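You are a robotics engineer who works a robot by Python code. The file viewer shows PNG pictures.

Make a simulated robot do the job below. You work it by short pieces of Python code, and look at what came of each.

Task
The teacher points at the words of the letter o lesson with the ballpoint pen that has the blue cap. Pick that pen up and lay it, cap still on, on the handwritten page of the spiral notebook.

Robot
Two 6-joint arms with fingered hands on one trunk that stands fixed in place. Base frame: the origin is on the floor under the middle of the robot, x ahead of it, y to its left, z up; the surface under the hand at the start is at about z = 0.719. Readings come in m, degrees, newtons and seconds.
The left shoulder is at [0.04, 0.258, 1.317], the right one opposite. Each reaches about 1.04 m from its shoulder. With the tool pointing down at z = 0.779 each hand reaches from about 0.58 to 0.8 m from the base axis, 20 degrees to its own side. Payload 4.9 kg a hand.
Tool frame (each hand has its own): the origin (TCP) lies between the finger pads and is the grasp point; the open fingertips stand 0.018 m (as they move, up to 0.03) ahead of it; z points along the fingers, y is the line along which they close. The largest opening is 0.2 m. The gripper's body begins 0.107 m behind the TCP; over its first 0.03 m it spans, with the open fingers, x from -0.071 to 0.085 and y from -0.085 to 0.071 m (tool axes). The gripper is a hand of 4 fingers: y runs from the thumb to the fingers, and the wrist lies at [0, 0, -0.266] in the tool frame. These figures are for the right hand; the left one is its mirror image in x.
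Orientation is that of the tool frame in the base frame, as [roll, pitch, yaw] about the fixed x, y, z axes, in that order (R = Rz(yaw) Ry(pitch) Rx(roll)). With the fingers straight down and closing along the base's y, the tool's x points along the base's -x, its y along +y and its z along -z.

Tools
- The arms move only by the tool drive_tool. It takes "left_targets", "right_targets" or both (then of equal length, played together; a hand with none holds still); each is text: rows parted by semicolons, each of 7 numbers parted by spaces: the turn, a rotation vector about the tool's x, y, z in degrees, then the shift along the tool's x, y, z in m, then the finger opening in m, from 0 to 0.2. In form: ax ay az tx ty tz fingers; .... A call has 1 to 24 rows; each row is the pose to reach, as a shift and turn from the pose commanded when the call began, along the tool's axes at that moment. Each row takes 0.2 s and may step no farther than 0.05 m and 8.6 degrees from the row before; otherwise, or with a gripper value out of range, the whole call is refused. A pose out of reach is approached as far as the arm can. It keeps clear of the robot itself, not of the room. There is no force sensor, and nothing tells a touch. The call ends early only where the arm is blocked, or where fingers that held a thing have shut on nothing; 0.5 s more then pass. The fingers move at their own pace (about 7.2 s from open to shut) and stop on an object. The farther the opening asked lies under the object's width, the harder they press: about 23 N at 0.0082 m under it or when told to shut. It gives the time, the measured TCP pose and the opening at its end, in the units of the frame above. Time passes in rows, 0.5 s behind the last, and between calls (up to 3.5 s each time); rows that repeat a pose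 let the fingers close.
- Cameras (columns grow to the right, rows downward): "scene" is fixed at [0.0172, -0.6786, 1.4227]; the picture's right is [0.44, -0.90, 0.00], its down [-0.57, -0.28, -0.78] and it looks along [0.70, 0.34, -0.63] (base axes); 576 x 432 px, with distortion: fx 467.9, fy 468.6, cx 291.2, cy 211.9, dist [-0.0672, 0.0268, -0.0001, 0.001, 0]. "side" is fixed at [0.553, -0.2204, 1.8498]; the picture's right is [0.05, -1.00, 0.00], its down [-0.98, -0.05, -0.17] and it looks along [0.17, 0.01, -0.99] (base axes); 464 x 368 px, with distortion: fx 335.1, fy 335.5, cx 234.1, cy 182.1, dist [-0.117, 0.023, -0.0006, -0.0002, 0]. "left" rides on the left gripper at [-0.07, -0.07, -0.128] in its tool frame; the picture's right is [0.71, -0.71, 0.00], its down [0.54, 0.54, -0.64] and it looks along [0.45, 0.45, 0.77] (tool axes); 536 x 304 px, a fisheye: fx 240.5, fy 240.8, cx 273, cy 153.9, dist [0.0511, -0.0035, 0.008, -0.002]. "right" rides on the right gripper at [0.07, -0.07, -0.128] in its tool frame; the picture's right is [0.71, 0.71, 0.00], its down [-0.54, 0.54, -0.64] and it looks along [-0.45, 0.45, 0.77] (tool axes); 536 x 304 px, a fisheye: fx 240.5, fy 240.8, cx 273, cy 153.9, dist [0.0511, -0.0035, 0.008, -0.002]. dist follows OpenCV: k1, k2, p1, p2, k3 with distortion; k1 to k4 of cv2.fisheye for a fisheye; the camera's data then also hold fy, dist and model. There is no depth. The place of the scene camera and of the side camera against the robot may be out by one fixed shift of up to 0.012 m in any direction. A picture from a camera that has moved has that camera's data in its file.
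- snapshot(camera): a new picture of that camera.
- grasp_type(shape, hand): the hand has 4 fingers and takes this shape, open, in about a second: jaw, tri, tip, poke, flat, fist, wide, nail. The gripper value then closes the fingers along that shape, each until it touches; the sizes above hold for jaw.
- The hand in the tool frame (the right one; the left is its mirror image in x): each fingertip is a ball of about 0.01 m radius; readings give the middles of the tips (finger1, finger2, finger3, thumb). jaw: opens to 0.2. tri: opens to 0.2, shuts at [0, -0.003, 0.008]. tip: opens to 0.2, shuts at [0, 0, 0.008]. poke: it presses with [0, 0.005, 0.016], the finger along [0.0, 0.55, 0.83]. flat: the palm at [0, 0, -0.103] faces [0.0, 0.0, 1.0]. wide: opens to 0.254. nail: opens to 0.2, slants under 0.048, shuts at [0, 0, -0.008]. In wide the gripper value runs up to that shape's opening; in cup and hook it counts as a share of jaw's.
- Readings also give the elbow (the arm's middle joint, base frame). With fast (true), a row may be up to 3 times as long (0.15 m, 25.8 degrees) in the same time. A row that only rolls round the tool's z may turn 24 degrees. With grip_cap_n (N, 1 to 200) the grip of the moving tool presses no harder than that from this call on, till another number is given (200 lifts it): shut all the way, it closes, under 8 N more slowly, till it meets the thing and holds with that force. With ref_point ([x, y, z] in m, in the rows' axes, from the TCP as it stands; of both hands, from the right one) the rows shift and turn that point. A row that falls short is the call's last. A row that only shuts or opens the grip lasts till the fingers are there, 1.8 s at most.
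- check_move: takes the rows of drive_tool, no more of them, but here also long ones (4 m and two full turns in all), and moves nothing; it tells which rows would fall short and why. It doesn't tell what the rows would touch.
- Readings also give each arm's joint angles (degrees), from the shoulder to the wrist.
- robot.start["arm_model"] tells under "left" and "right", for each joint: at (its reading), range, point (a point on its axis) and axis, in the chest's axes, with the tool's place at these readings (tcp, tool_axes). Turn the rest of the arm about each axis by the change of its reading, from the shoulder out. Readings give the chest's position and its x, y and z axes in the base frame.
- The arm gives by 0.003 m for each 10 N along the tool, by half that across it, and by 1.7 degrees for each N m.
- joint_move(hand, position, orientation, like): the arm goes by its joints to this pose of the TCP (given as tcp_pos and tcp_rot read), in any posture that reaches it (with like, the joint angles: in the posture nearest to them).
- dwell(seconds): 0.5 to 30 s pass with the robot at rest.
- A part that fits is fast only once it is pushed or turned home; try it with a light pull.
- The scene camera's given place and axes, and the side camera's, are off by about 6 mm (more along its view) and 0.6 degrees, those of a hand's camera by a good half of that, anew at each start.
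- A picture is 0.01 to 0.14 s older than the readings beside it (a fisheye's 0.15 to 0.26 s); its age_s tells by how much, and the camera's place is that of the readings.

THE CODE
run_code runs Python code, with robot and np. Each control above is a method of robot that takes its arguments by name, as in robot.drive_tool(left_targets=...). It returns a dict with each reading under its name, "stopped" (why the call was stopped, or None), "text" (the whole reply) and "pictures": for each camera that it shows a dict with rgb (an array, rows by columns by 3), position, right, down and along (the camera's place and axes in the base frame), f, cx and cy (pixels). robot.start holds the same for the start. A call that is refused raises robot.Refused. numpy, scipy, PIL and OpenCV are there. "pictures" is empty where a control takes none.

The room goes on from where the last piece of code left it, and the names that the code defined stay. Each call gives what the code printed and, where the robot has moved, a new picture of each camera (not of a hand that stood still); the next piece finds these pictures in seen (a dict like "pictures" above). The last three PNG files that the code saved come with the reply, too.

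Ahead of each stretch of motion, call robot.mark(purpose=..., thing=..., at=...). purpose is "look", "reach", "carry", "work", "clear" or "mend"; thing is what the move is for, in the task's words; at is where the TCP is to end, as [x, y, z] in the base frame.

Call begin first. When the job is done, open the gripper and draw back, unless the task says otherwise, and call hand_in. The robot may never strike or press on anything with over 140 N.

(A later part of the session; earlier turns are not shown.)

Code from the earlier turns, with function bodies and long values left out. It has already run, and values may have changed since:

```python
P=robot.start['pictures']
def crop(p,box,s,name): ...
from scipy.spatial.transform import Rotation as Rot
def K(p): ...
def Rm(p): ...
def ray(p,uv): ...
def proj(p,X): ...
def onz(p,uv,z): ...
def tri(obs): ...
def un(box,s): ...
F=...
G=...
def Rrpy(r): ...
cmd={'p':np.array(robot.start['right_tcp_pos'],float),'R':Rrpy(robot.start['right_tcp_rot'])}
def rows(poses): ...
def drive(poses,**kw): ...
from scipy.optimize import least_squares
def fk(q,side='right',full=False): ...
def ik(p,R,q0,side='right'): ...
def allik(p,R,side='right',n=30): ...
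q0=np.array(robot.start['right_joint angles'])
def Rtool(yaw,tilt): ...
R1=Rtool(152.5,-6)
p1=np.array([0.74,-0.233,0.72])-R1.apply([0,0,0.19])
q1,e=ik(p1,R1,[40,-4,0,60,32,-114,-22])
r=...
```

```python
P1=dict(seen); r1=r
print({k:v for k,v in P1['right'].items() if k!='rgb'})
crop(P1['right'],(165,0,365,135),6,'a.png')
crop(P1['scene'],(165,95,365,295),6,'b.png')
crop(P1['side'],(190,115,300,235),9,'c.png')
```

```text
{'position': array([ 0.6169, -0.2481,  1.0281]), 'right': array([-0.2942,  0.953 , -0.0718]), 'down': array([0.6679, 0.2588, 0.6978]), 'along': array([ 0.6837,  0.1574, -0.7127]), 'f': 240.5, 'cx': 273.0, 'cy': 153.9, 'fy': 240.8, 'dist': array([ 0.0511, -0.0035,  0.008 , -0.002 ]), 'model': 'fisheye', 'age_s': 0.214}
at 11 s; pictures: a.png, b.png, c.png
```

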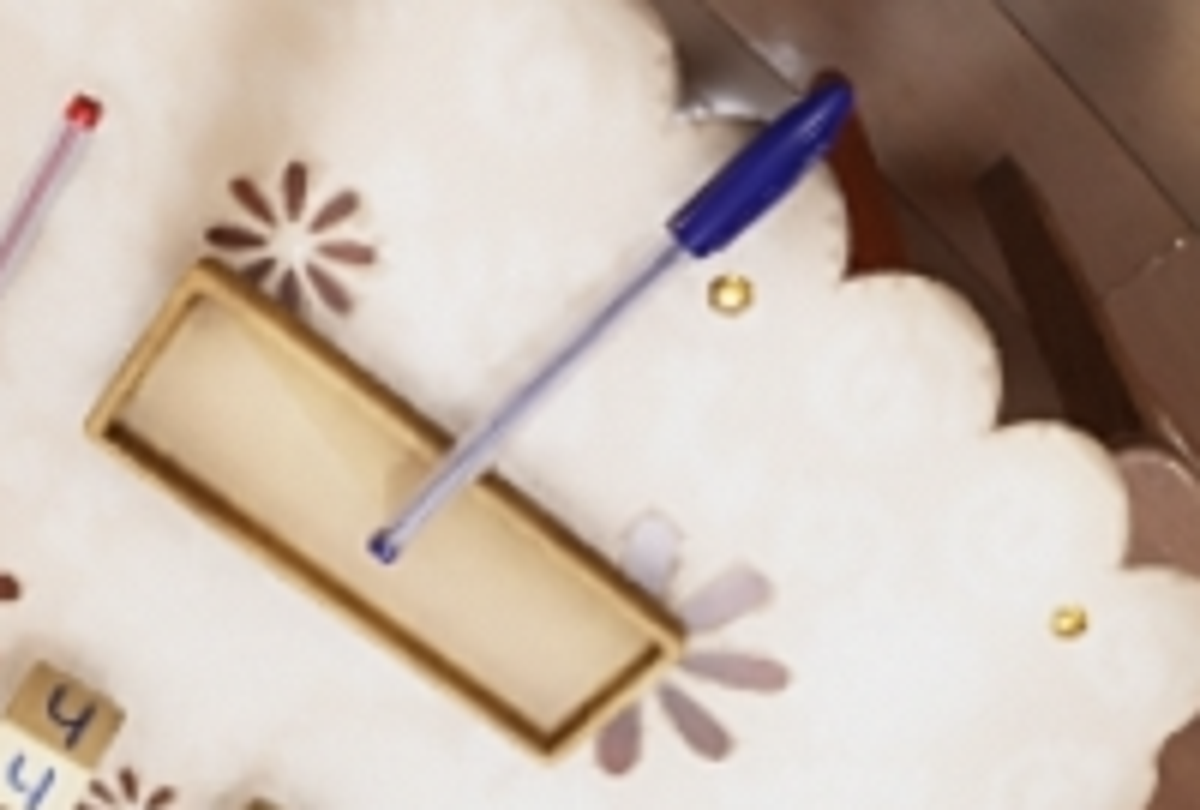

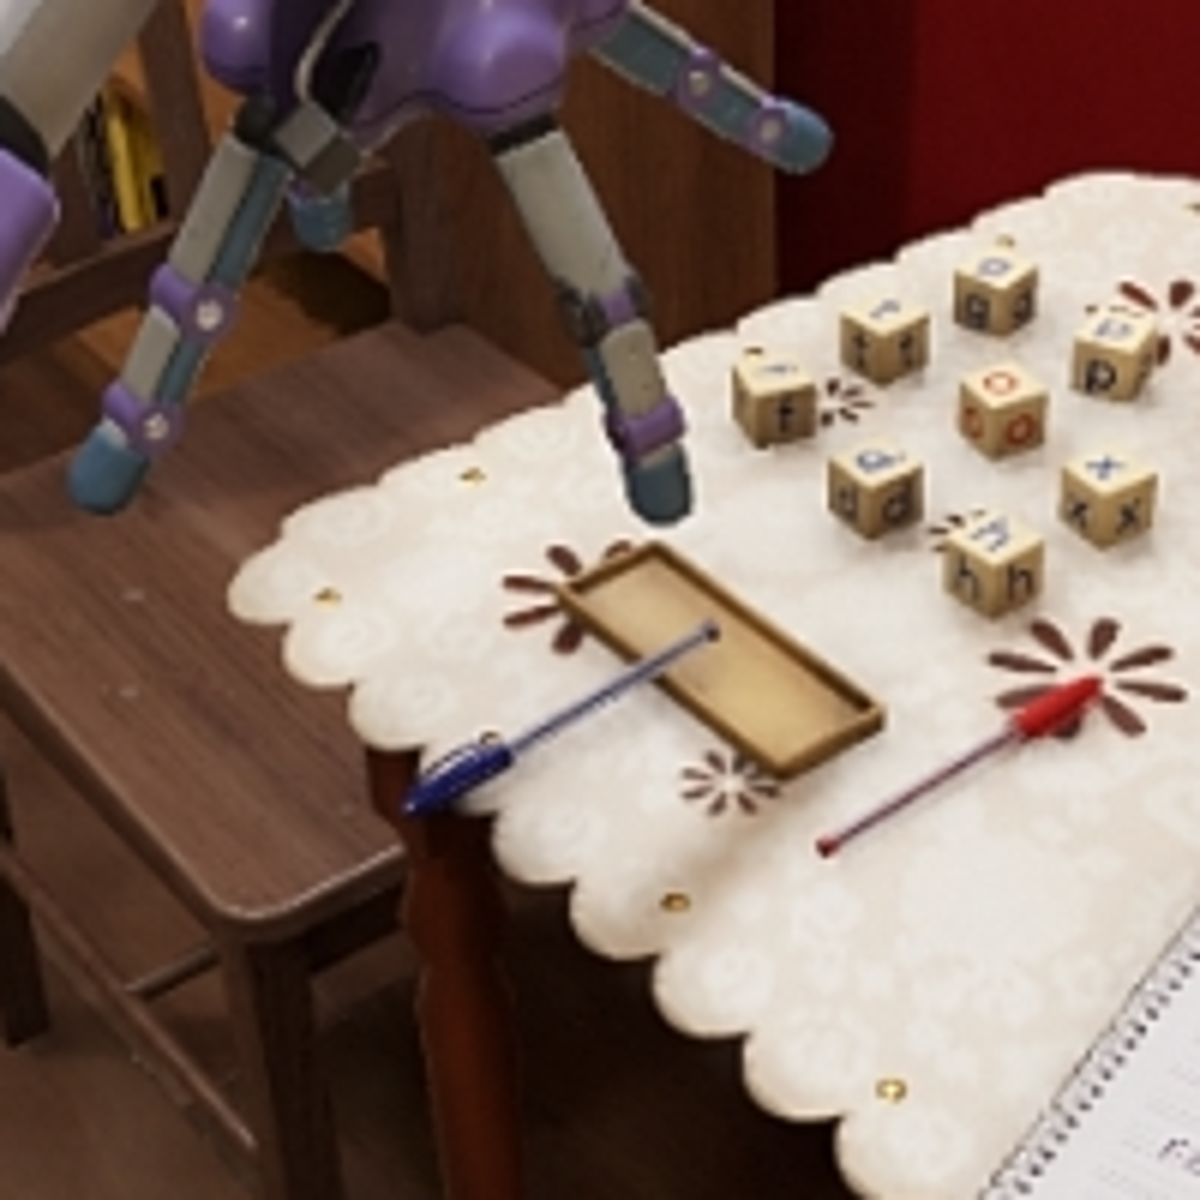

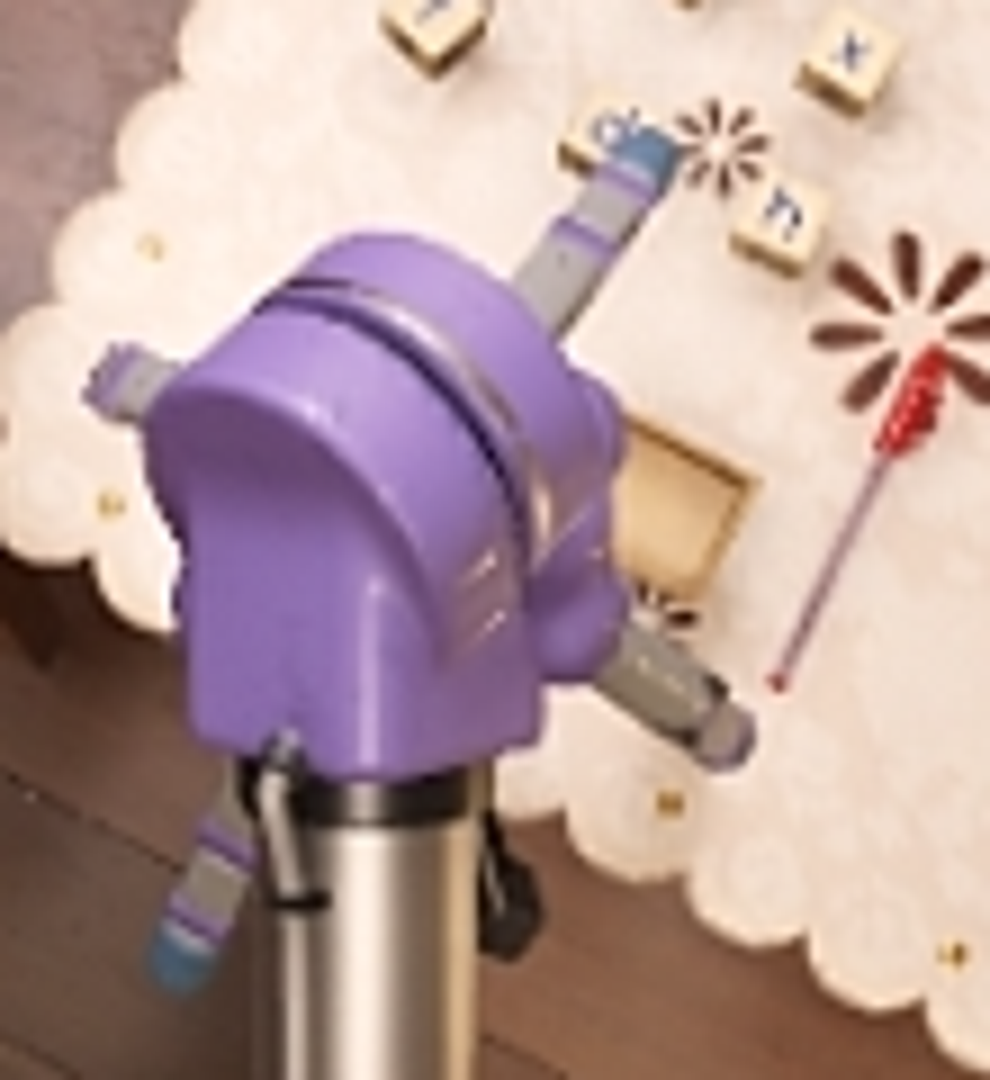

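```python
d=un((165,0),6); b2=un((165,95),6); a2=un((190,115),9)
OBS=[]  # (point, camera group, picture, uv, sigma px)
for D in (F,G):
    for k,v in D.items():
        for n,uv in zip(['side','scene','right'],v):
            if uv is not None: OBS.append((k,n,P[n],uv,0.5 if not k.startswith('tray') else 0.8))
for k,uv in {'captip':(840,86),'capbase':(686,238),'tail':(384,547),'redtail':(84,111),'pin2':(730,294),'pin3':(1068,621),'flower':(292,244),'trayA':(686,640),'trayB':(548,762),'trayC':(84,432),'trayD':(199,264)}.items():
    OBS.append((k,'right',P1['right'],d(*uv),0.6))
for k,uv in {'redtail':(826,847),'trayC':(886,708),'trayD':(783,768)}.items(): OBS.append((k,'scene',P['scene'],b2(*uv),0.6))
def tips(r): return Rrpy(r['right_tcp_rot']).apply(np.array(r['right_fingertips']))+np.array(r['right_tcp_pos'])
T0=tips(robot.start);T1=tips(r1)
b=un((210,160),7);bb=un((300,220),6);aa=un((290,150),8)
KN=[(T1[0],'scene',P['scene'],b2(102,481),1.),(T1[3],'scene',P['scene'],b2(659,494),1.),(T1[2],'scene',P['scene'],b2(803,143),1.),(T1[1],'scene',P['scene'],b2(322,221),1.),
(T1[0],'side',P['side'],a2(178,962),1.),(T1[2],'side',P['side'],a2(652,155),1.),(T0[0],'side',P['side'],aa(291,760),1.),(T0[2],'side',P['side'],aa(750,652),1.5),
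(T0[3],'scene',P['scene'],bb(716,362),1.5)]
for X,n,p,uv,s in KN: print(n,(proj(p,X)[0]-uv).round(1))
print(proj(P['side'],T0),proj(P['scene'],T0))
```

```text
scene [0.3 0.3]
scene [0.8 1.1]
scene [0.7 1.3]
scene [1.1 0.9]
side [3.1 1.8]
side [1.5 3.9]
side [15.7 63.2]
side [1.2 3.5]
scene [-1.5  5.7]
[[341.6595054  307.77504318]
 [328.0518876  247.3381647 ]
 [384.47732266 234.58684587]
 [398.97975091 294.12384426]] [[293.98738794 265.59721341]
 [314.62921681 194.53577658]
 [417.57956051 208.12838546]
 [417.39240011 285.57910299]]
at 11 s; pictures: none, as the robot has not moved
```

```python
KN[6]=(T0[1],)+KN[6][1:]
KN[8]=(T0[3],'scene',P['scene'],bb(716,372),3.)
def adj(p,x):
    R=Rm(p);q=dict(p);q['position']=p['position']+R@x[:3]
    R2=R@Rot.from_rotvec(x[3:]).as_matrix();q['right'],q['down'],q['along']=R2.T;return q
def BA(OBS,KN,show=True):
    names=sorted({o[0] for o in OBS});grp=['side','scene','right']
    X0=np.array([tri([(o[2],o[3]) for o in OBS if o[0]==n])[0] for n in names])
    sig=np.array([[.008]*3+[.009]*3]*2+[[.003]*3+[.005]*3])
    def f(x):
        C=x[:18].reshape(3,6);X=x[18:].reshape(-1,3);res=[(C/sig).ravel()]
        for k,g,p,uv,s in OBS: res.append((proj(adj(p,C[grp.index(g)]),X[names.index(k)])[0]-uv)/s)
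        for Y,g,p,uv,s in KN: res.append((proj(adj(p,C[grp.index(g)]),Y)[0]-uv)/s)
        z=np.array([X[names.index(k),2]-(0.0015 if k.startswith('pin') else 0) for k in names if k.startswith(('pin','flower'))]);res.append((z-z.mean())/.001)
        return np.concatenate(res)
    s=least_squares(f,np.r_[np.zeros(18),X0.ravel()],loss='soft_l1',x_scale=0.005,max_nfev=30)
    C=dict(zip(grp,s.x[:18].reshape(3,6)));X=dict(zip(names,s.x[18:].reshape(-1,3)))
    if show:
        print('rms',np.sqrt(np.mean(s.fun**2)))
        for g in grp: print(g,C[g][:3].round(4),np.degrees(C[g][3:]).round(2))
        for k in names: print(k,X[k].round(4))
    return C,X
C,X=BA(OBS,KN)
v=X['tail']-X['captip'];print(np.linalg.norm(v),np.degrees(np.arctan2(v[1],v[0])),np.degrees(np.arcsin(v[2]/np.linalg.norm(v))))
```

```text
rms 0.471543828045223
side [0.004  0.0071 0.0139] [-0.11  0.28 -0.04]
scene [-0.0025  0.0018  0.0025] [-0.06  0.13  0.72]
right [ 0.0034  0.0011 -0.0021] [-0.04  0.14 -0.12]
BL [ 0.5169 -0.4743  0.7299]
BR [ 0.4905 -0.6699  0.7318]
TL [ 0.7814 -0.5081  0.7379]
TR [ 0.7558 -0.7073  0.7413]
capbase [ 0.7097 -0.2303  0.7294]
captip [ 0.6695 -0.2107  0.7252]
dog [ 0.6045 -0.6578  0.7368]
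flower [ 0.738  -0.3124  0.7225]
flower2 [ 0.8556 -0.4127  0.7225]
fo [ 0.7104 -0.5424  0.7373]
fox [ 0.6206 -0.5386  0.7363]
ho [ 0.6671 -0.5884  0.7372]
hot [ 0.5643 -0.5883  0.7335]
mop [ 0.5715 -0.5375  0.7328]
pin1 [ 0.6696 -0.3238  0.7238]
pin2 [ 0.7206 -0.2168  0.724 ]
pin3 [ 0.771  -0.1104  0.7239]
pin4 [ 0.8744 -0.1203  0.7238]
redbase [ 0.807  -0.4018  0.7288]
redtail [ 0.7172 -0.363   0.7267]
redtip [ 0.8485 -0.4206  0.7278]
ro [ 0.7032 -0.5849  0.7403]
rod [ 0.6129 -0.5964  0.7367]
tail [ 0.7973 -0.2748  0.741 ]
top [ 0.5571 -0.6395  0.7334]
trayA [ 0.8066 -0.1989  0.73  ]
trayB [ 0.8533 -0.2217  0.7321]
trayC [ 0.7926 -0.353   0.7326]
trayD [ 0.7454 -0.331   0.7298]
0.1437682236368123 -26.638605778688145 6.2954390070251
at 11 s; pictures: none, as the robot has not moved
```

```python
from scipy.spatial.transform import Slerp
def ease(s): return s*s*(3-2*s)
def line(p,R,g,n):
    sl=Slerp([0,1],Rot.concatenate([cmd['R'],R]))
    return [(cmd['p']+(np.array(p)-cmd['p'])*ease(i/n),sl(ease(i/n)),g) for i in range(1,n+1)]
R2=Rtool(153.2,-6)
pg=np.array([0.731,-0.241,0.732])
p2=pg-R2.apply([0,0,0.05])
L=line(p2,R2,0.028,24)
print(robot.check_move(right_targets=rows(L))['text'])
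robot.mark(purpose='reach',thing='ballpoint pen with the blue cap',at=[float(x) for x in p2])
r2=drive(L)
```

```text
every row is in reach
right fingertips at the last pose, as now bent (base frame): [[0.598, -0.174, 0.778], [0.776, -0.142, 0.774], [0.852, -0.302, 0.808], [0.678, -0.337, 0.774]]
stopped None
time_s: 18.6
right_tcp_pos: [0.7254, -0.2389, 0.7817]
right_tcp_rot: [179.9, 5.9, 153.2]
right_finger_gap: 0.0283
right_shape: nail
right_fingertips: [[0.1458, -0.0003, -0.0127], [0.0005, 0.0241, -0.0079], [-0.1457, -0.0006, -0.0132], [0.0002, -0.0241, -0.0082]]
right_joint angles: [39.6, -2.9, 0.0, 54.4, 29.5, -107.8, -27.2]
right_elbow: [0.2998, -0.2406, 1.0504]
right joints allow a turn about the tool's z of: [200.0, -140.0]
chest position: [-0.0013, 0.0002, 1.3155]
chest axes: [[1.0, 0.0, 0.0], [0.0, 1.0, 0.0], [0.0, 0.0, 1.0]]
at 19 s; pictures: scene, right, side
```

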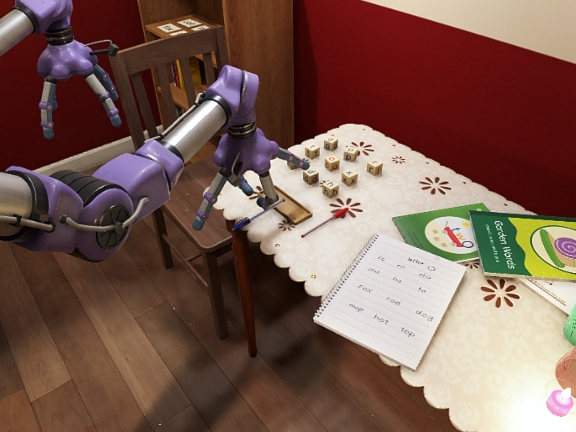

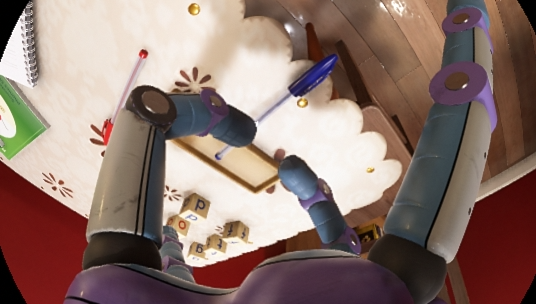

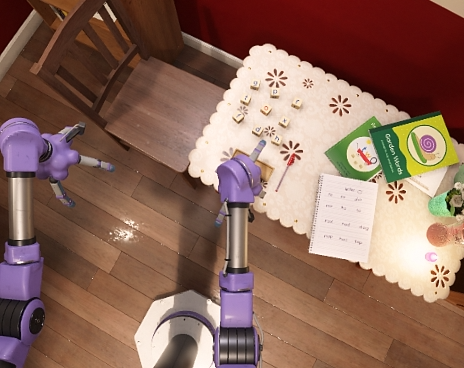

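```python
P2=dict(seen)
crop(P2['right'],(130,0,390,200),5,'a.png')
crop(P2['scene'],(185,130,345,260),7,'b.png')
crop(P2['side'],(205,95,300,235),8,'c.png')
T2=tips(r2);print(T2)
for n in ['right','scene','side']: print(n,proj(adj(P2[n],C[n]),T2).round(1).tolist())
for k in ['captip','capbase','tail','pin1','pin2','pin3','redtail']: print(k,((proj(adj(P2['right'],C['right']),X[k])[0]-[130,0]+.5)*5-.5).round())
```

```text
[[ 0.59463991 -0.17320926  0.77934503]
 [ 0.73508729 -0.21680869  0.78954858]
 [ 0.85326893 -0.30418926  0.80980589]
 [ 0.71360134 -0.25995627  0.78979415]]
right [[465.9, 0.1], [293.7, 166.1], [165.7, 231.7], [240.7, 125.5]]
scene [[196.3, 226.6], [247.3, 191.5], [304.3, 166.5], [259.5, 201.7]]
side [[216.7, 223.6], [232.8, 179.5], [262.0, 143.1], [246.1, 186.9]]
captip [1015.  256.]
capbase [802. 439.]
tail [432. 772.]
pin1 [299.  26.]
pin2 [853. 501.]
pin3 [1201.  840.]
redtail [ 46. 259.]
at 19 s; pictures: a.png, b.png, c.png
```

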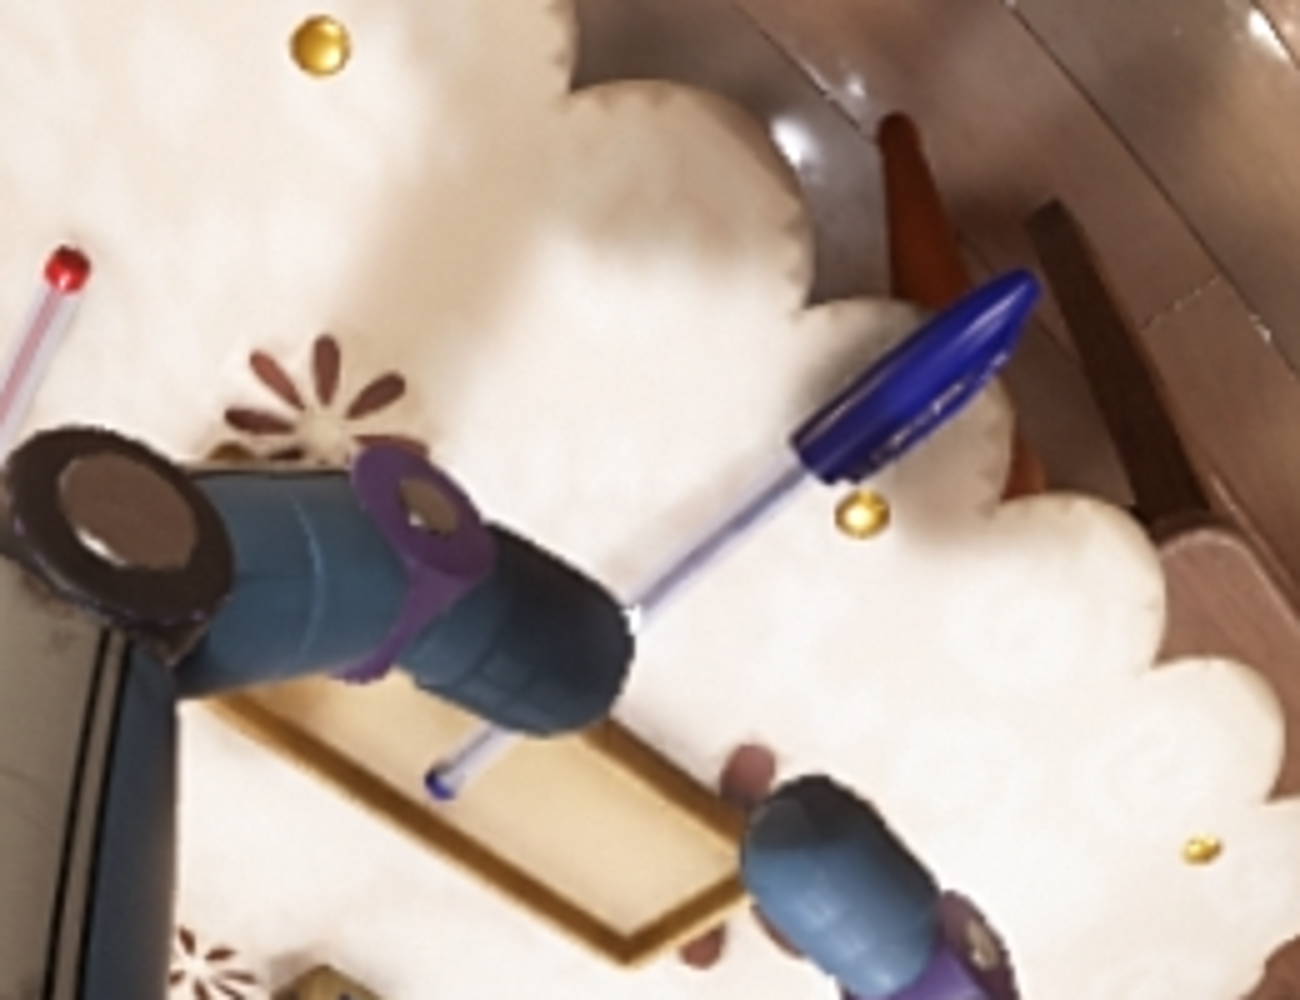

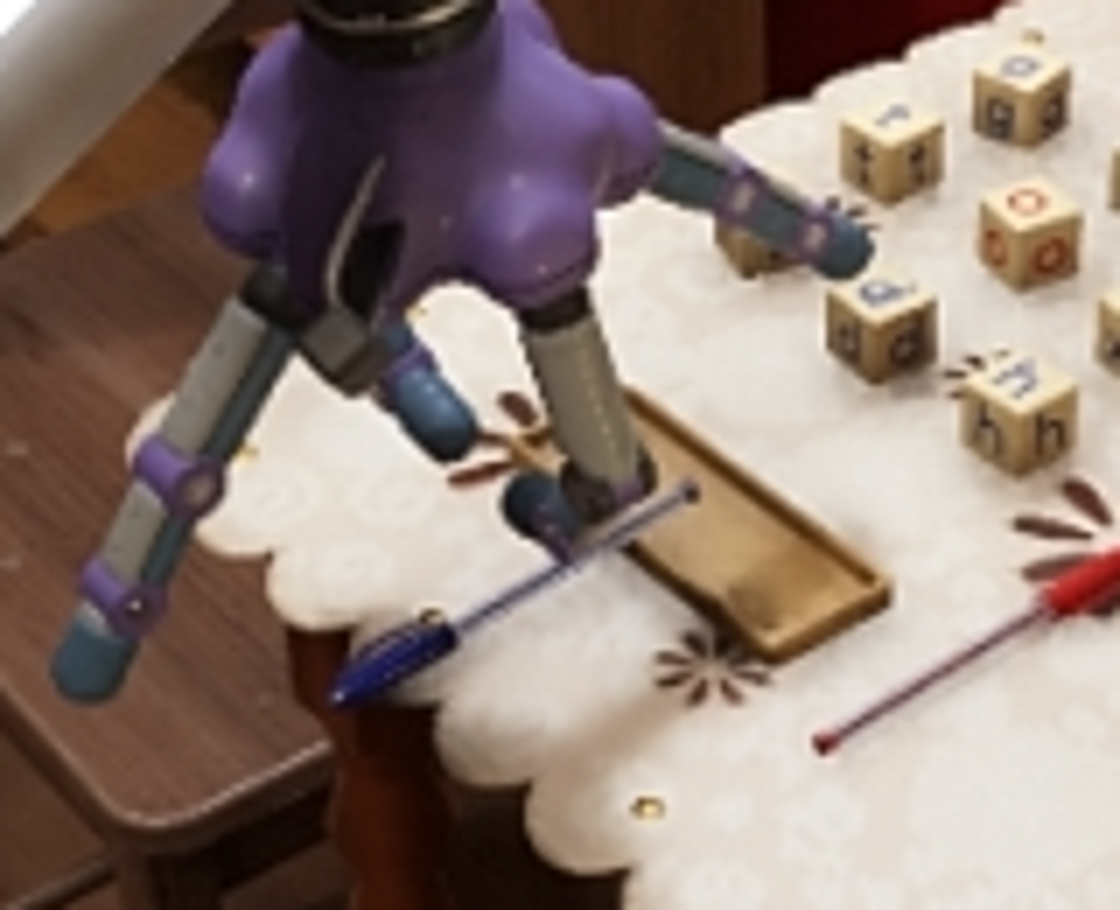

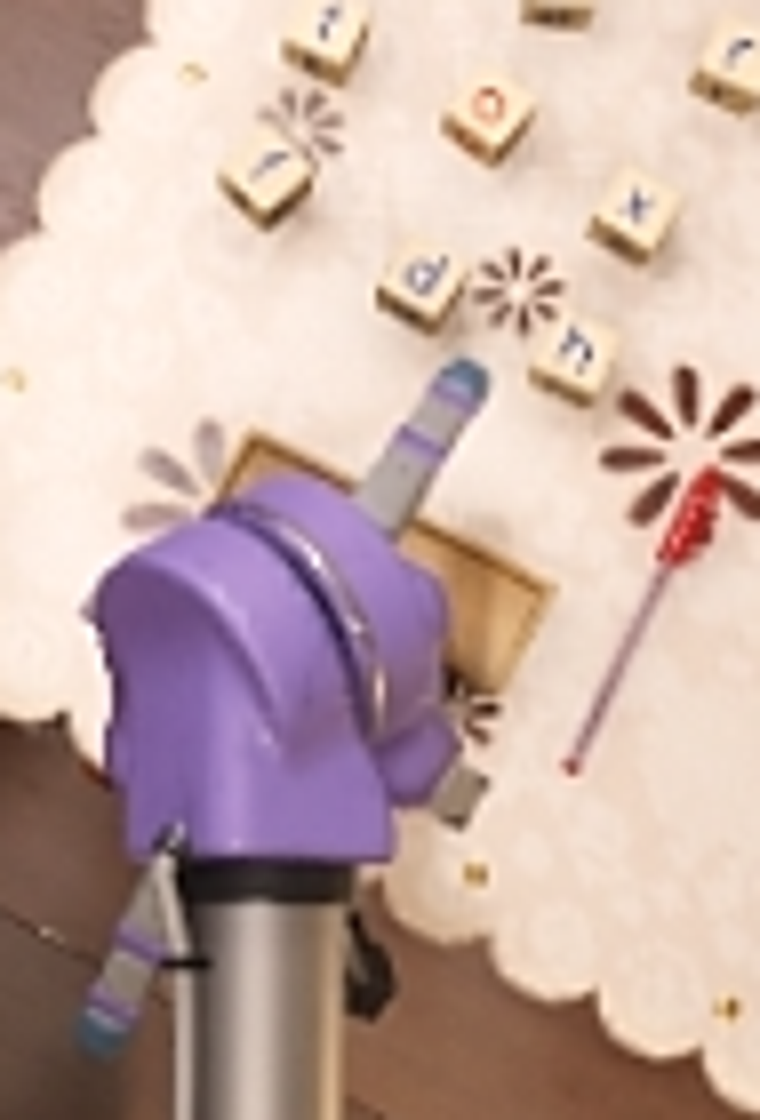

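```python
e_=un((130,0),5); b3=un((185,130),7); a3=un((205,95),8)
for k,uv in {'captip':(1030,280),'capbase':(813,461),'tail':(441,782),'redtail':(67,268),'pin1':(320,45),'pin2':(862,513),'pin3':(1201,849),'flower':(325,432),'trayB':(627,968)}.items():
    OBS.append((k,'right',P2['right'],e_(*uv),0.7))
KN+= [(T2[3],'right',P2['right'],e_(553,650),1.5),(T2[1],'right',P2['right'],e_(815,848),1.5),
(T2[0],'scene',P['scene'],b3(87,665),1.),(T2[1],'scene',P['scene'],b3(446,431),1.),(T2[2],'scene',P['scene'],b3(843,250),1.),(T2[3],'scene',P['scene'],b3(532,501),1.),
(T2[0],'side',P['side'],a3(102,1032),1.),(T2[2],'side',P['side'],a3(464,383),1.)]
OBS+=[('blk_d','side',P['side'],a3(424,274),.8),('blk_d','scene',P['scene'],b3(882,290),.8),('blk_h','side',P['side'],a3(576,348),.8),('blk_h','scene',P['scene'],b3(1019,378),.8)]
C,X=BA(OBS,KN)
v=X['tail']-X['captip'];print(np.linalg.norm(v),np.degrees(np.arctan2(v[1],v[0])),np.degrees(np.arcsin(v[2]/np.linalg.norm(v))))
Rm2=Rrpy(r2['right_tcp_rot'])
for k in ['captip','capbase','tail','pin2','blk_d','blk_h','trayA','trayD']: print(k,Rm2.inv().apply(X[k]-r2['right_tcp_pos']).round(4))
for Y,n,p,uv,s in KN: print(n,(proj(adj(p,C[n]),Y)[0]-uv).round(1))
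for k,n,p,uv,s in OBS:
    if p is P2['right'] or p is P1['right']: print(k,(proj(adj(p,C[n]),X[k])[0]-uv).round(1))
```

```text
rms 0.6655038193589891
side [0.0069 0.006  0.0149] [-0.19  0.03 -0.  ]
scene [-0.0008  0.0033  0.0044] [ 0.01 -0.07  0.9 ]
right [ 0.0023 -0.0024 -0.0011] [-0.37  0.51  0.04]
BL [ 0.5165 -0.4725  0.7289]
BR [ 0.49   -0.6677  0.7304]
TL [ 0.7808 -0.5059  0.7369]
TR [ 0.7552 -0.7049  0.7391]
blk_d [ 0.9188 -0.2902  0.7521]
blk_h [ 0.8896 -0.3551  0.7517]
capbase [ 0.7087 -0.2289  0.731 ]
captip [ 0.6693 -0.2091  0.7276]
dog [ 0.6039 -0.6555  0.7351]
flower [ 0.7374 -0.3095  0.7218]
flower2 [ 0.855  -0.4104  0.7218]
fo [ 0.7099 -0.5402  0.7359]
fox [ 0.6201 -0.5366  0.735 ]
ho [ 0.6666 -0.5863  0.7356]
hot [ 0.5638 -0.5863  0.7322]
mop [ 0.571  -0.5355  0.7315]
pin1 [ 0.6706 -0.3201  0.722 ]
pin2 [ 0.7201 -0.2153  0.7235]
pin3 [ 0.7713 -0.1089  0.7231]
pin4 [ 0.874  -0.1177  0.7234]
redbase [ 0.8062 -0.3996  0.7283]
redtail [ 0.7171 -0.36    0.7245]
redtip [ 0.8476 -0.4183  0.7272]
ro [ 0.7027 -0.5827  0.7387]
rod [ 0.6124 -0.5943  0.7352]
tail [ 0.7959 -0.273   0.7408]
top [ 0.5566 -0.6373  0.7319]
trayA [ 0.8035 -0.1984  0.7323]
trayB [ 0.8511 -0.2203  0.7327]
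trayC [ 0.7911 -0.351   0.7322]
trayD [ 0.744  -0.3292  0.7298]
0.14238839198982509 -26.759512100081924 5.31111852641864
captip [0.0688 0.0012 0.0473]
capbase [0.0245 0.0013 0.0485]
tail [-0.0736  0.0013  0.0488]
pin2 [0.0212 0.0186 0.0563]
blk_d [-0.1917  0.0413  0.0496]
blk_h [-0.1948 -0.0298  0.0502]
trayA [-0.0461  0.0713  0.0545]
trayD [-0.0517 -0.0723  0.0574]
scene [0.2 0.2]
scene [ 1.1 -0.5]
scene [ 0.1 -0.7]
scene [0.5 0.3]
side [ 0.  -0.9]
side [-0.7 -0.1]
side [0.8 0.4]
side [0.9 1. ]
scene [ 1.8 -0.1]
right [0.5 0.2]
right [1.3 0.6]
scene [0.  2.2]
scene [-0.3  0.3]
scene [0. 1.]
scene [-0.3  0.5]
side [-0.  -0.1]
side [0.  0.4]
captip [1.  1.5]
capbase [0.4 0.7]
tail [0.4 0.2]
redtail [1.3 0.2]
pin2 [0.5 0.8]
pin3 [-0.1  1.5]
flower [1.2 0.3]
trayA [-0.2  0.5]
trayB [-0.   0.2]
trayC [-0.  -0.2]
trayD [-0.   0.1]
captip [-0.2 -0.9]
capbase [-0.2 -1.4]
tail [-0.5 -0.2]
redtail [-1.8 -0.1]
pin1 [-0.4 -0.3]
pin2 [-0.1 -0.3]
pin3 [ 0.5 -0.1]
flower [-0.9 -0.4]
trayB [-0.2 -0.1]
at 19 s; pictures: none, as the robot has not moved
```

```python
p3=np.array(r2['right_tcp_pos'])+Rm2.apply([0.003,0.0013,0.058])
print(p3)
robot.mark(purpose='reach',thing='ballpoint pen with the blue cap',at=[float(x) for x in p3])
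r3=drive(line(p3,R2,0.028,9))
```

```text
[ 0.72868956 -0.23899182  0.7237012 ]
stopped None
time_s: 20.7
right_tcp_pos: [0.7287, -0.2391, 0.7242]
right_tcp_rot: [179.9, 5.9, 153.2]
right_finger_gap: 0.0283
right_shape: nail
right_fingertips: [[0.1458, -0.0003, -0.0127], [0.0005, 0.0241, -0.0079], [-0.1457, -0.0006, -0.0132], [0.0002, -0.0241, -0.0082]]
right_joint angles: [41.5, -2.6, 0.0, 43.0, 23.8, -94.8, -32.3]
right_elbow: [0.3111, -0.2393, 1.0588]
right joints allow a turn about the tool's z of: [200.0, -140.0]
chest position: [-0.0013, 0.0002, 1.3155]
chest axes: [[1.0, 0.0, 0.0], [0.0, 1.0, 0.0], [0.0, 0.0, 1.0]]
at 21 s; pictures: scene, right, side
```

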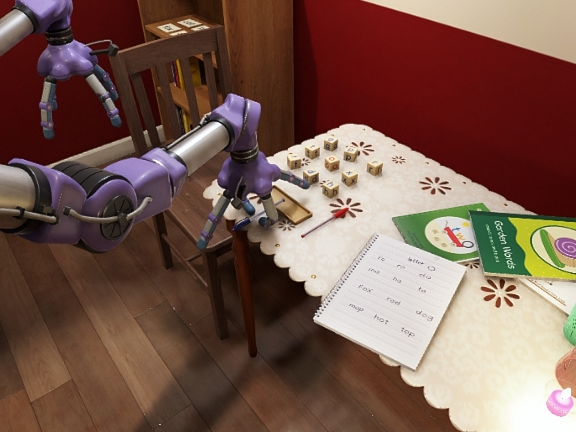

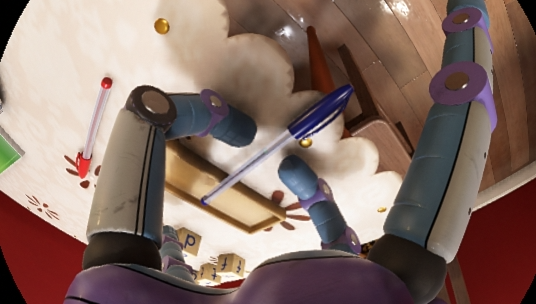

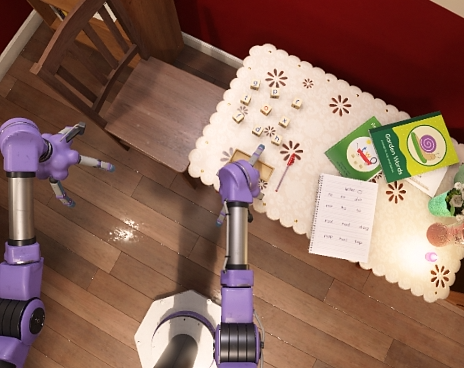

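```python
P3=dict(seen)
crop(P3['right'],(90,10,400,240),4,'a.png')
crop(P3['scene'],(205,160,325,250),9,'b.png')
for k in ['captip','capbase','tail','pin1','pin2','pin3','redtail']: print(k,((proj(adj(P3['right'],C['right']),X[k])[0]-[90,10]+.5)*4-.5).round())
```

```text
captip [1056.  315.]
capbase [815. 496.]
tail [452. 776.]
pin1 [268.  63.]
pin2 [866. 539.]
pin3 [1177.  808.]
redtail [ 43. 297.]
at 21 s; pictures: a.png, b.png
```

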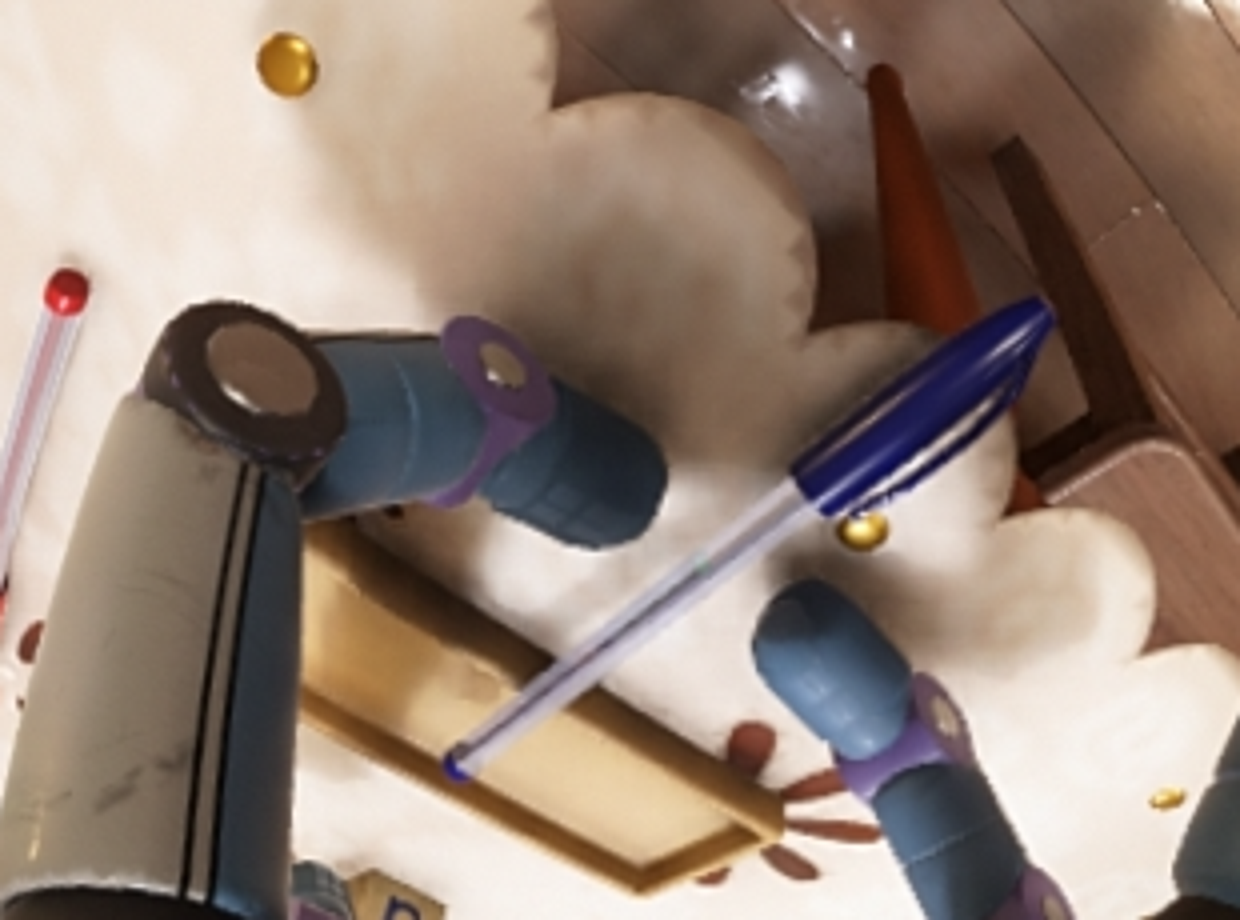

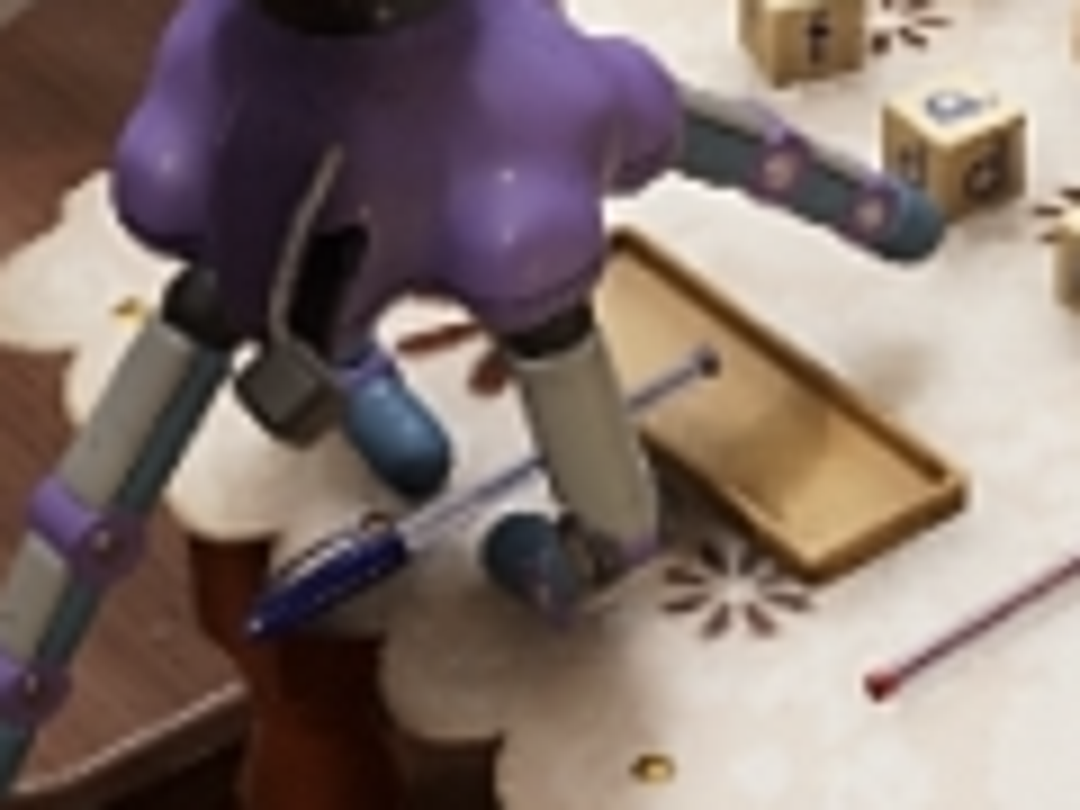

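```python
f_=un((90,10),4); b4=un((205,160),9); T3=tips(r3)
for k,uv in {'captip':(1047,308),'capbase':(810,492),'tail':(459,764),'redtail':(67,291),'pin1':(287,64),'pin2':(863,529),'pin3':(1166,798),'trayB':(640,895)}.items():
    OBS.append((k,'right',P3['right'],f_(*uv),0.8))
KN+=[(T3[1],'scene',P['scene'],b4(415,460),.7),(T3[3],'scene',P['scene'],b4(519,551),.7),(T3[2],'scene',P['scene'],b4(908,228),1.)]
C,X=BA(OBS,KN,show=False)
print({g:(C[g][:3].round(4),np.degrees(C[g][3:]).round(2)) for g in C})
Rm3=Rrpy(r3['right_tcp_rot'])
for k in ['captip','capbase','tail','pin2','flower','redtail']: print(k,X[k].round(4),Rm3.inv().apply(X[k]-r3['right_tcp_pos']).round(4))
for k,n,p,uv,s in OBS:
    if p is P3['right']: print(k,(proj(adj(p,C[n]),X[k])[0]-uv).round(1))
for Y,n,p,uv,s in KN: print(n,(proj(adj(p,C[n]),Y)[0]-uv).round(1))
```

```text
{'side': (array([0.0064, 0.0062, 0.0128]), array([-0.17,  0.06,  0.02])), 'scene': (array([-0.0018,  0.0016,  0.0022]), array([-0.12,  0.  ,  0.91])), 'right': (array([ 0.003 , -0.0016, -0.0022]), array([-0.22,  0.36,  0.02]))}
captip [ 0.6696 -0.2087  0.7252] [ 0.066   0.0005 -0.0078]
capbase [ 0.7091 -0.2289  0.73  ] [ 0.0213  0.0003 -0.0081]
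tail [ 0.7972 -0.273   0.7382] [-0.0775  0.0007 -0.0061]
pin2 [ 0.7205 -0.215   0.7215] [0.0183 0.0178 0.0009]
flower [ 0.7379 -0.31    0.7203] [-0.0395 -0.0591  0.0079]
redtail [ 0.7176 -0.3602  0.7221] [-0.0442 -0.1131  0.0065]
captip [0.5 0.1]
capbase [ 0.4 -0.1]
tail [-1.   0.6]
redtail [-3.3  0.3]
pin1 [-2.8 -0.3]
pin2 [0.1 0.5]
pin3 [1.9 1. ]
trayB [-0.   0.5]
scene [0.3 0.1]
scene [ 1.1 -0.6]
scene [-0.1 -0.8]
scene [0.4 0.2]
side [ 0.2 -0.9]
side [-0.8  0.1]
side [0.7 0.3]
side [0.6 0.9]
scene [ 1.4 -0.1]
right [ 0.2 -0.4]
right [ 0.8 -0.1]
scene [0.1 1.9]
scene [-0.4  0.1]
scene [-0.2  0.7]
scene [-0.4  0.2]
side [ 0.  -0.1]
side [-0.   0.6]
scene [-0.3 -0.5]
scene [ 0.1 -0.2]
scene [-0.1  0.3]
at 21 s; pictures: none, as the robot has not moved
```

```python
p4=cmd['p']+R2.apply([0,0.0003,0.0012])
robot.mark(purpose='reach',thing='ballpoint pen with the blue cap',at=[float(x) for x in p4])
r4=drive([(p4,R2,0.028),(p4,R2,0.0)],grip_cap_n=5)
s=robot.snapshot(camera='right');crop(s['pictures']['right'],(150,50,390,240),5,'a.png');print(s['text'])
```

```text
stopped None
time_s: 22.4
right_tcp_pos: [0.7282, -0.2382, 0.7222]
right_tcp_rot: [179.9, 5.9, 153.2]
right_finger_gap: 0.0044
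right_shape: nail
right_fingertips: [[0.1351, -0.0009, -0.0053], [0.0, 0.0111, -0.0084], [-0.1356, -0.0004, -0.0057], [-0.0007, -0.012, -0.0073]]
right_joint angles: [41.5, -2.6, 0.0, 42.7, 23.7, -94.6, -32.4]
right_elbow: [0.3114, -0.2412, 1.0583]
right joints allow a turn about the tool's z of: [200.0, -140.0]
chest position: [-0.0013, 0.0002, 1.3155]
chest axes: [[1.0, 0.0, 0.0], [0.0, 1.0, 0.0], [0.0, 0.0, 1.0]]
taken
at 22 s; pictures: scene, right, side, a.png
```

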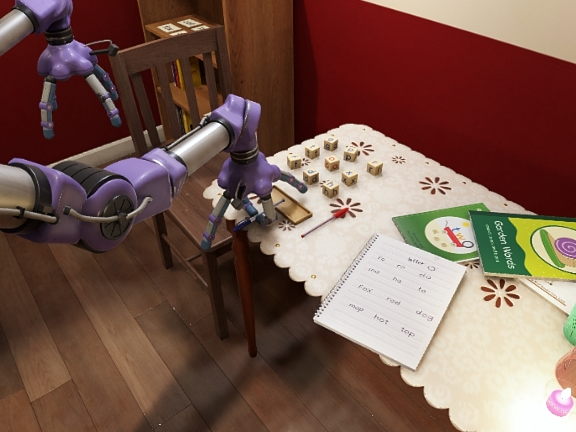

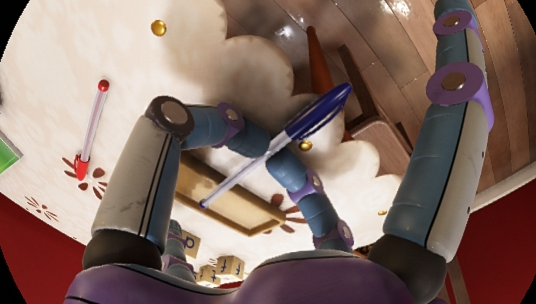

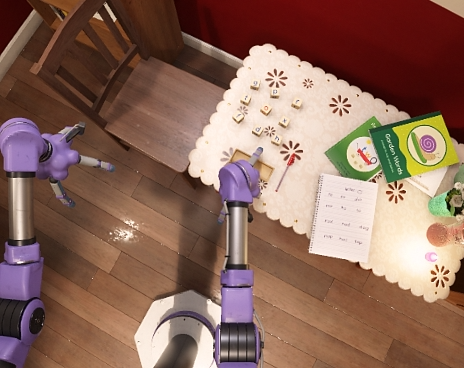

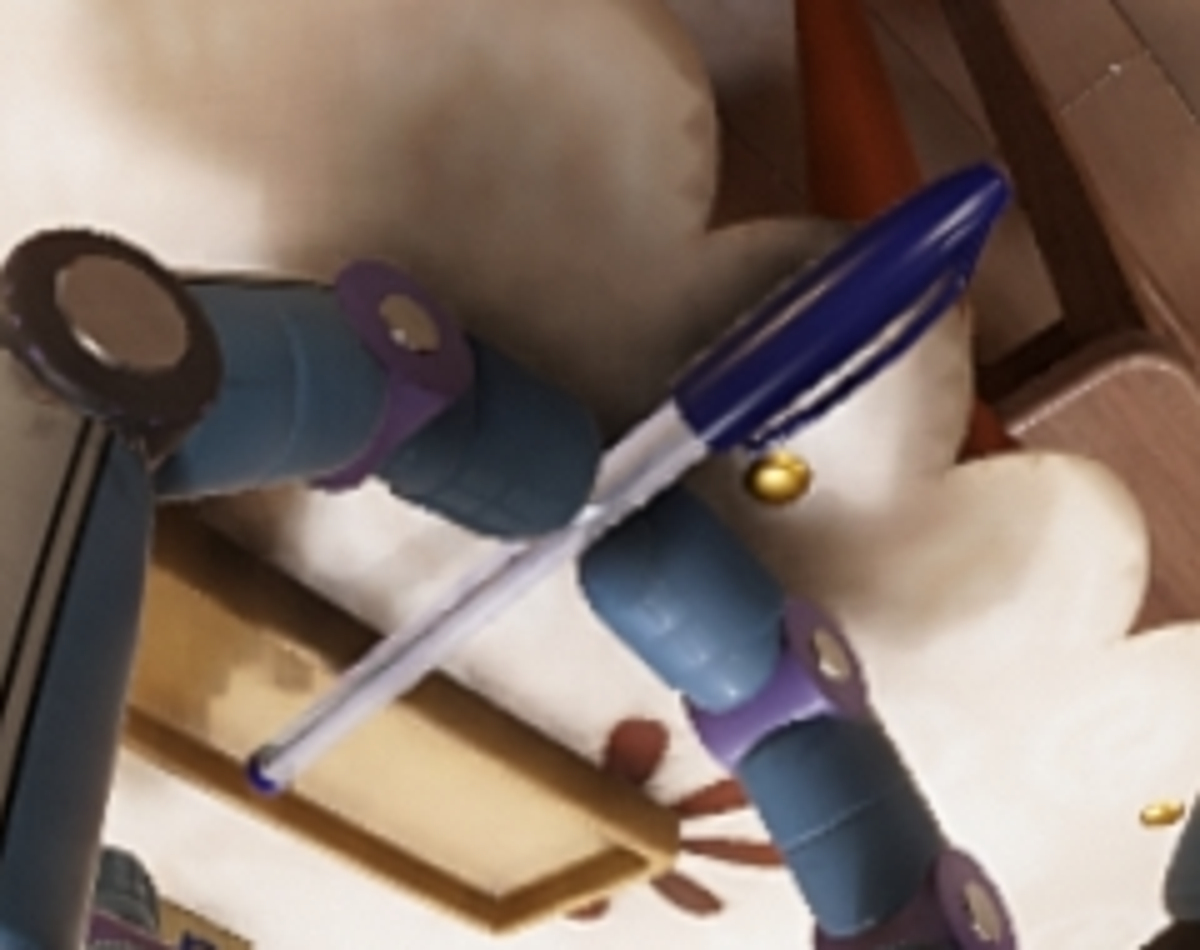

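```python
p5=p4+[0,0,0.06]
robot.mark(purpose='carry',thing='ballpoint pen with the blue cap',at=[float(x) for x in p5])
r5=drive([(p4+[0,0,h],R2,0.0) for h in [.004,.012,.02,.028,.036,.044,.052,.06]])
```

```text
stopped None
time_s: 24.4
right_tcp_pos: [0.7298, -0.239, 0.7816]
right_tcp_rot: [179.8, 6.0, 153.2]
right_finger_gap: 0.0033
right_shape: nail
right_fingertips: [[0.1234, -0.0002, 0.0035], [0.0, 0.0111, -0.0084], [-0.1215, -0.0002, 0.0036], [-0.0007, -0.012, -0.0073]]
right_joint angles: [40.2, -2.9, 0.0, 53.6, 29.3, -107.3, -27.4]
right_elbow: [0.306, -0.2365, 1.0516]
right joints allow a turn about the tool's z of: [200.0, -140.0]
chest position: [-0.0013, 0.0002, 1.3155]
chest axes: [[1.0, 0.0, 0.0], [0.0, 1.0, 0.0], [0.0, 0.0, 1.0]]
at 24 s; pictures: scene, right, side
```

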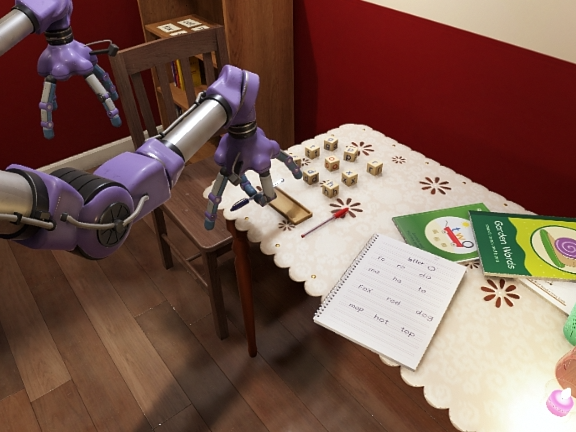

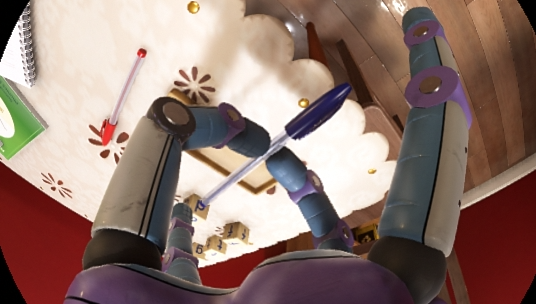

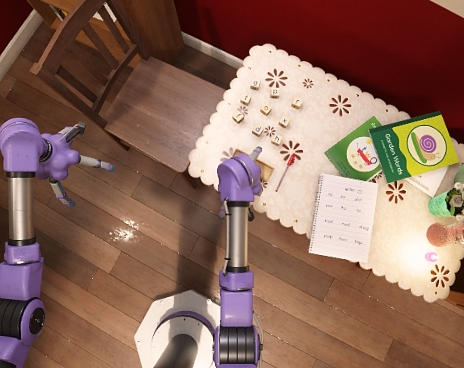

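```python
P5=dict(seen)
for i in range(3):
    s=robot.snapshot(camera='right')
    print({k:v for k,v in s.items() if k not in('pictures',)}, np.abs(s['pictures']['right']['rgb'].astype(float)-P5['right']['rgb'])[0:150,380:500].mean())
print(robot.check_move(right_targets='0 0 0 0 0 0 0')['text']);print(tips(r5).round(3))
crop(s['pictures']['right'],(130,0,500,260),3,'a.png')
crop(P5['scene'],(185,130,345,260),7,'b.png')
```

```text
{'stopped': None, 'text': 'taken', 'taken': ''} 6.993222222222222
{'stopped': None, 'text': 'taken', 'taken': ''} 3.6289814814814814
{'stopped': None, 'text': 'taken', 'taken': ''} 4.695907407407407
every row is in reach
right fingertips at the last pose, as now bent (base frame): [[0.62, -0.184, 0.767], [0.733, -0.229, 0.791], [0.837, -0.293, 0.792], [0.723, -0.249, 0.791]]
[[ 0.621 -0.184  0.765]
 [ 0.734 -0.229  0.79 ]
 [ 0.838 -0.294  0.791]
 [ 0.724 -0.25   0.789]]
at 24 s; pictures: scene, side, a.png, b.png
```

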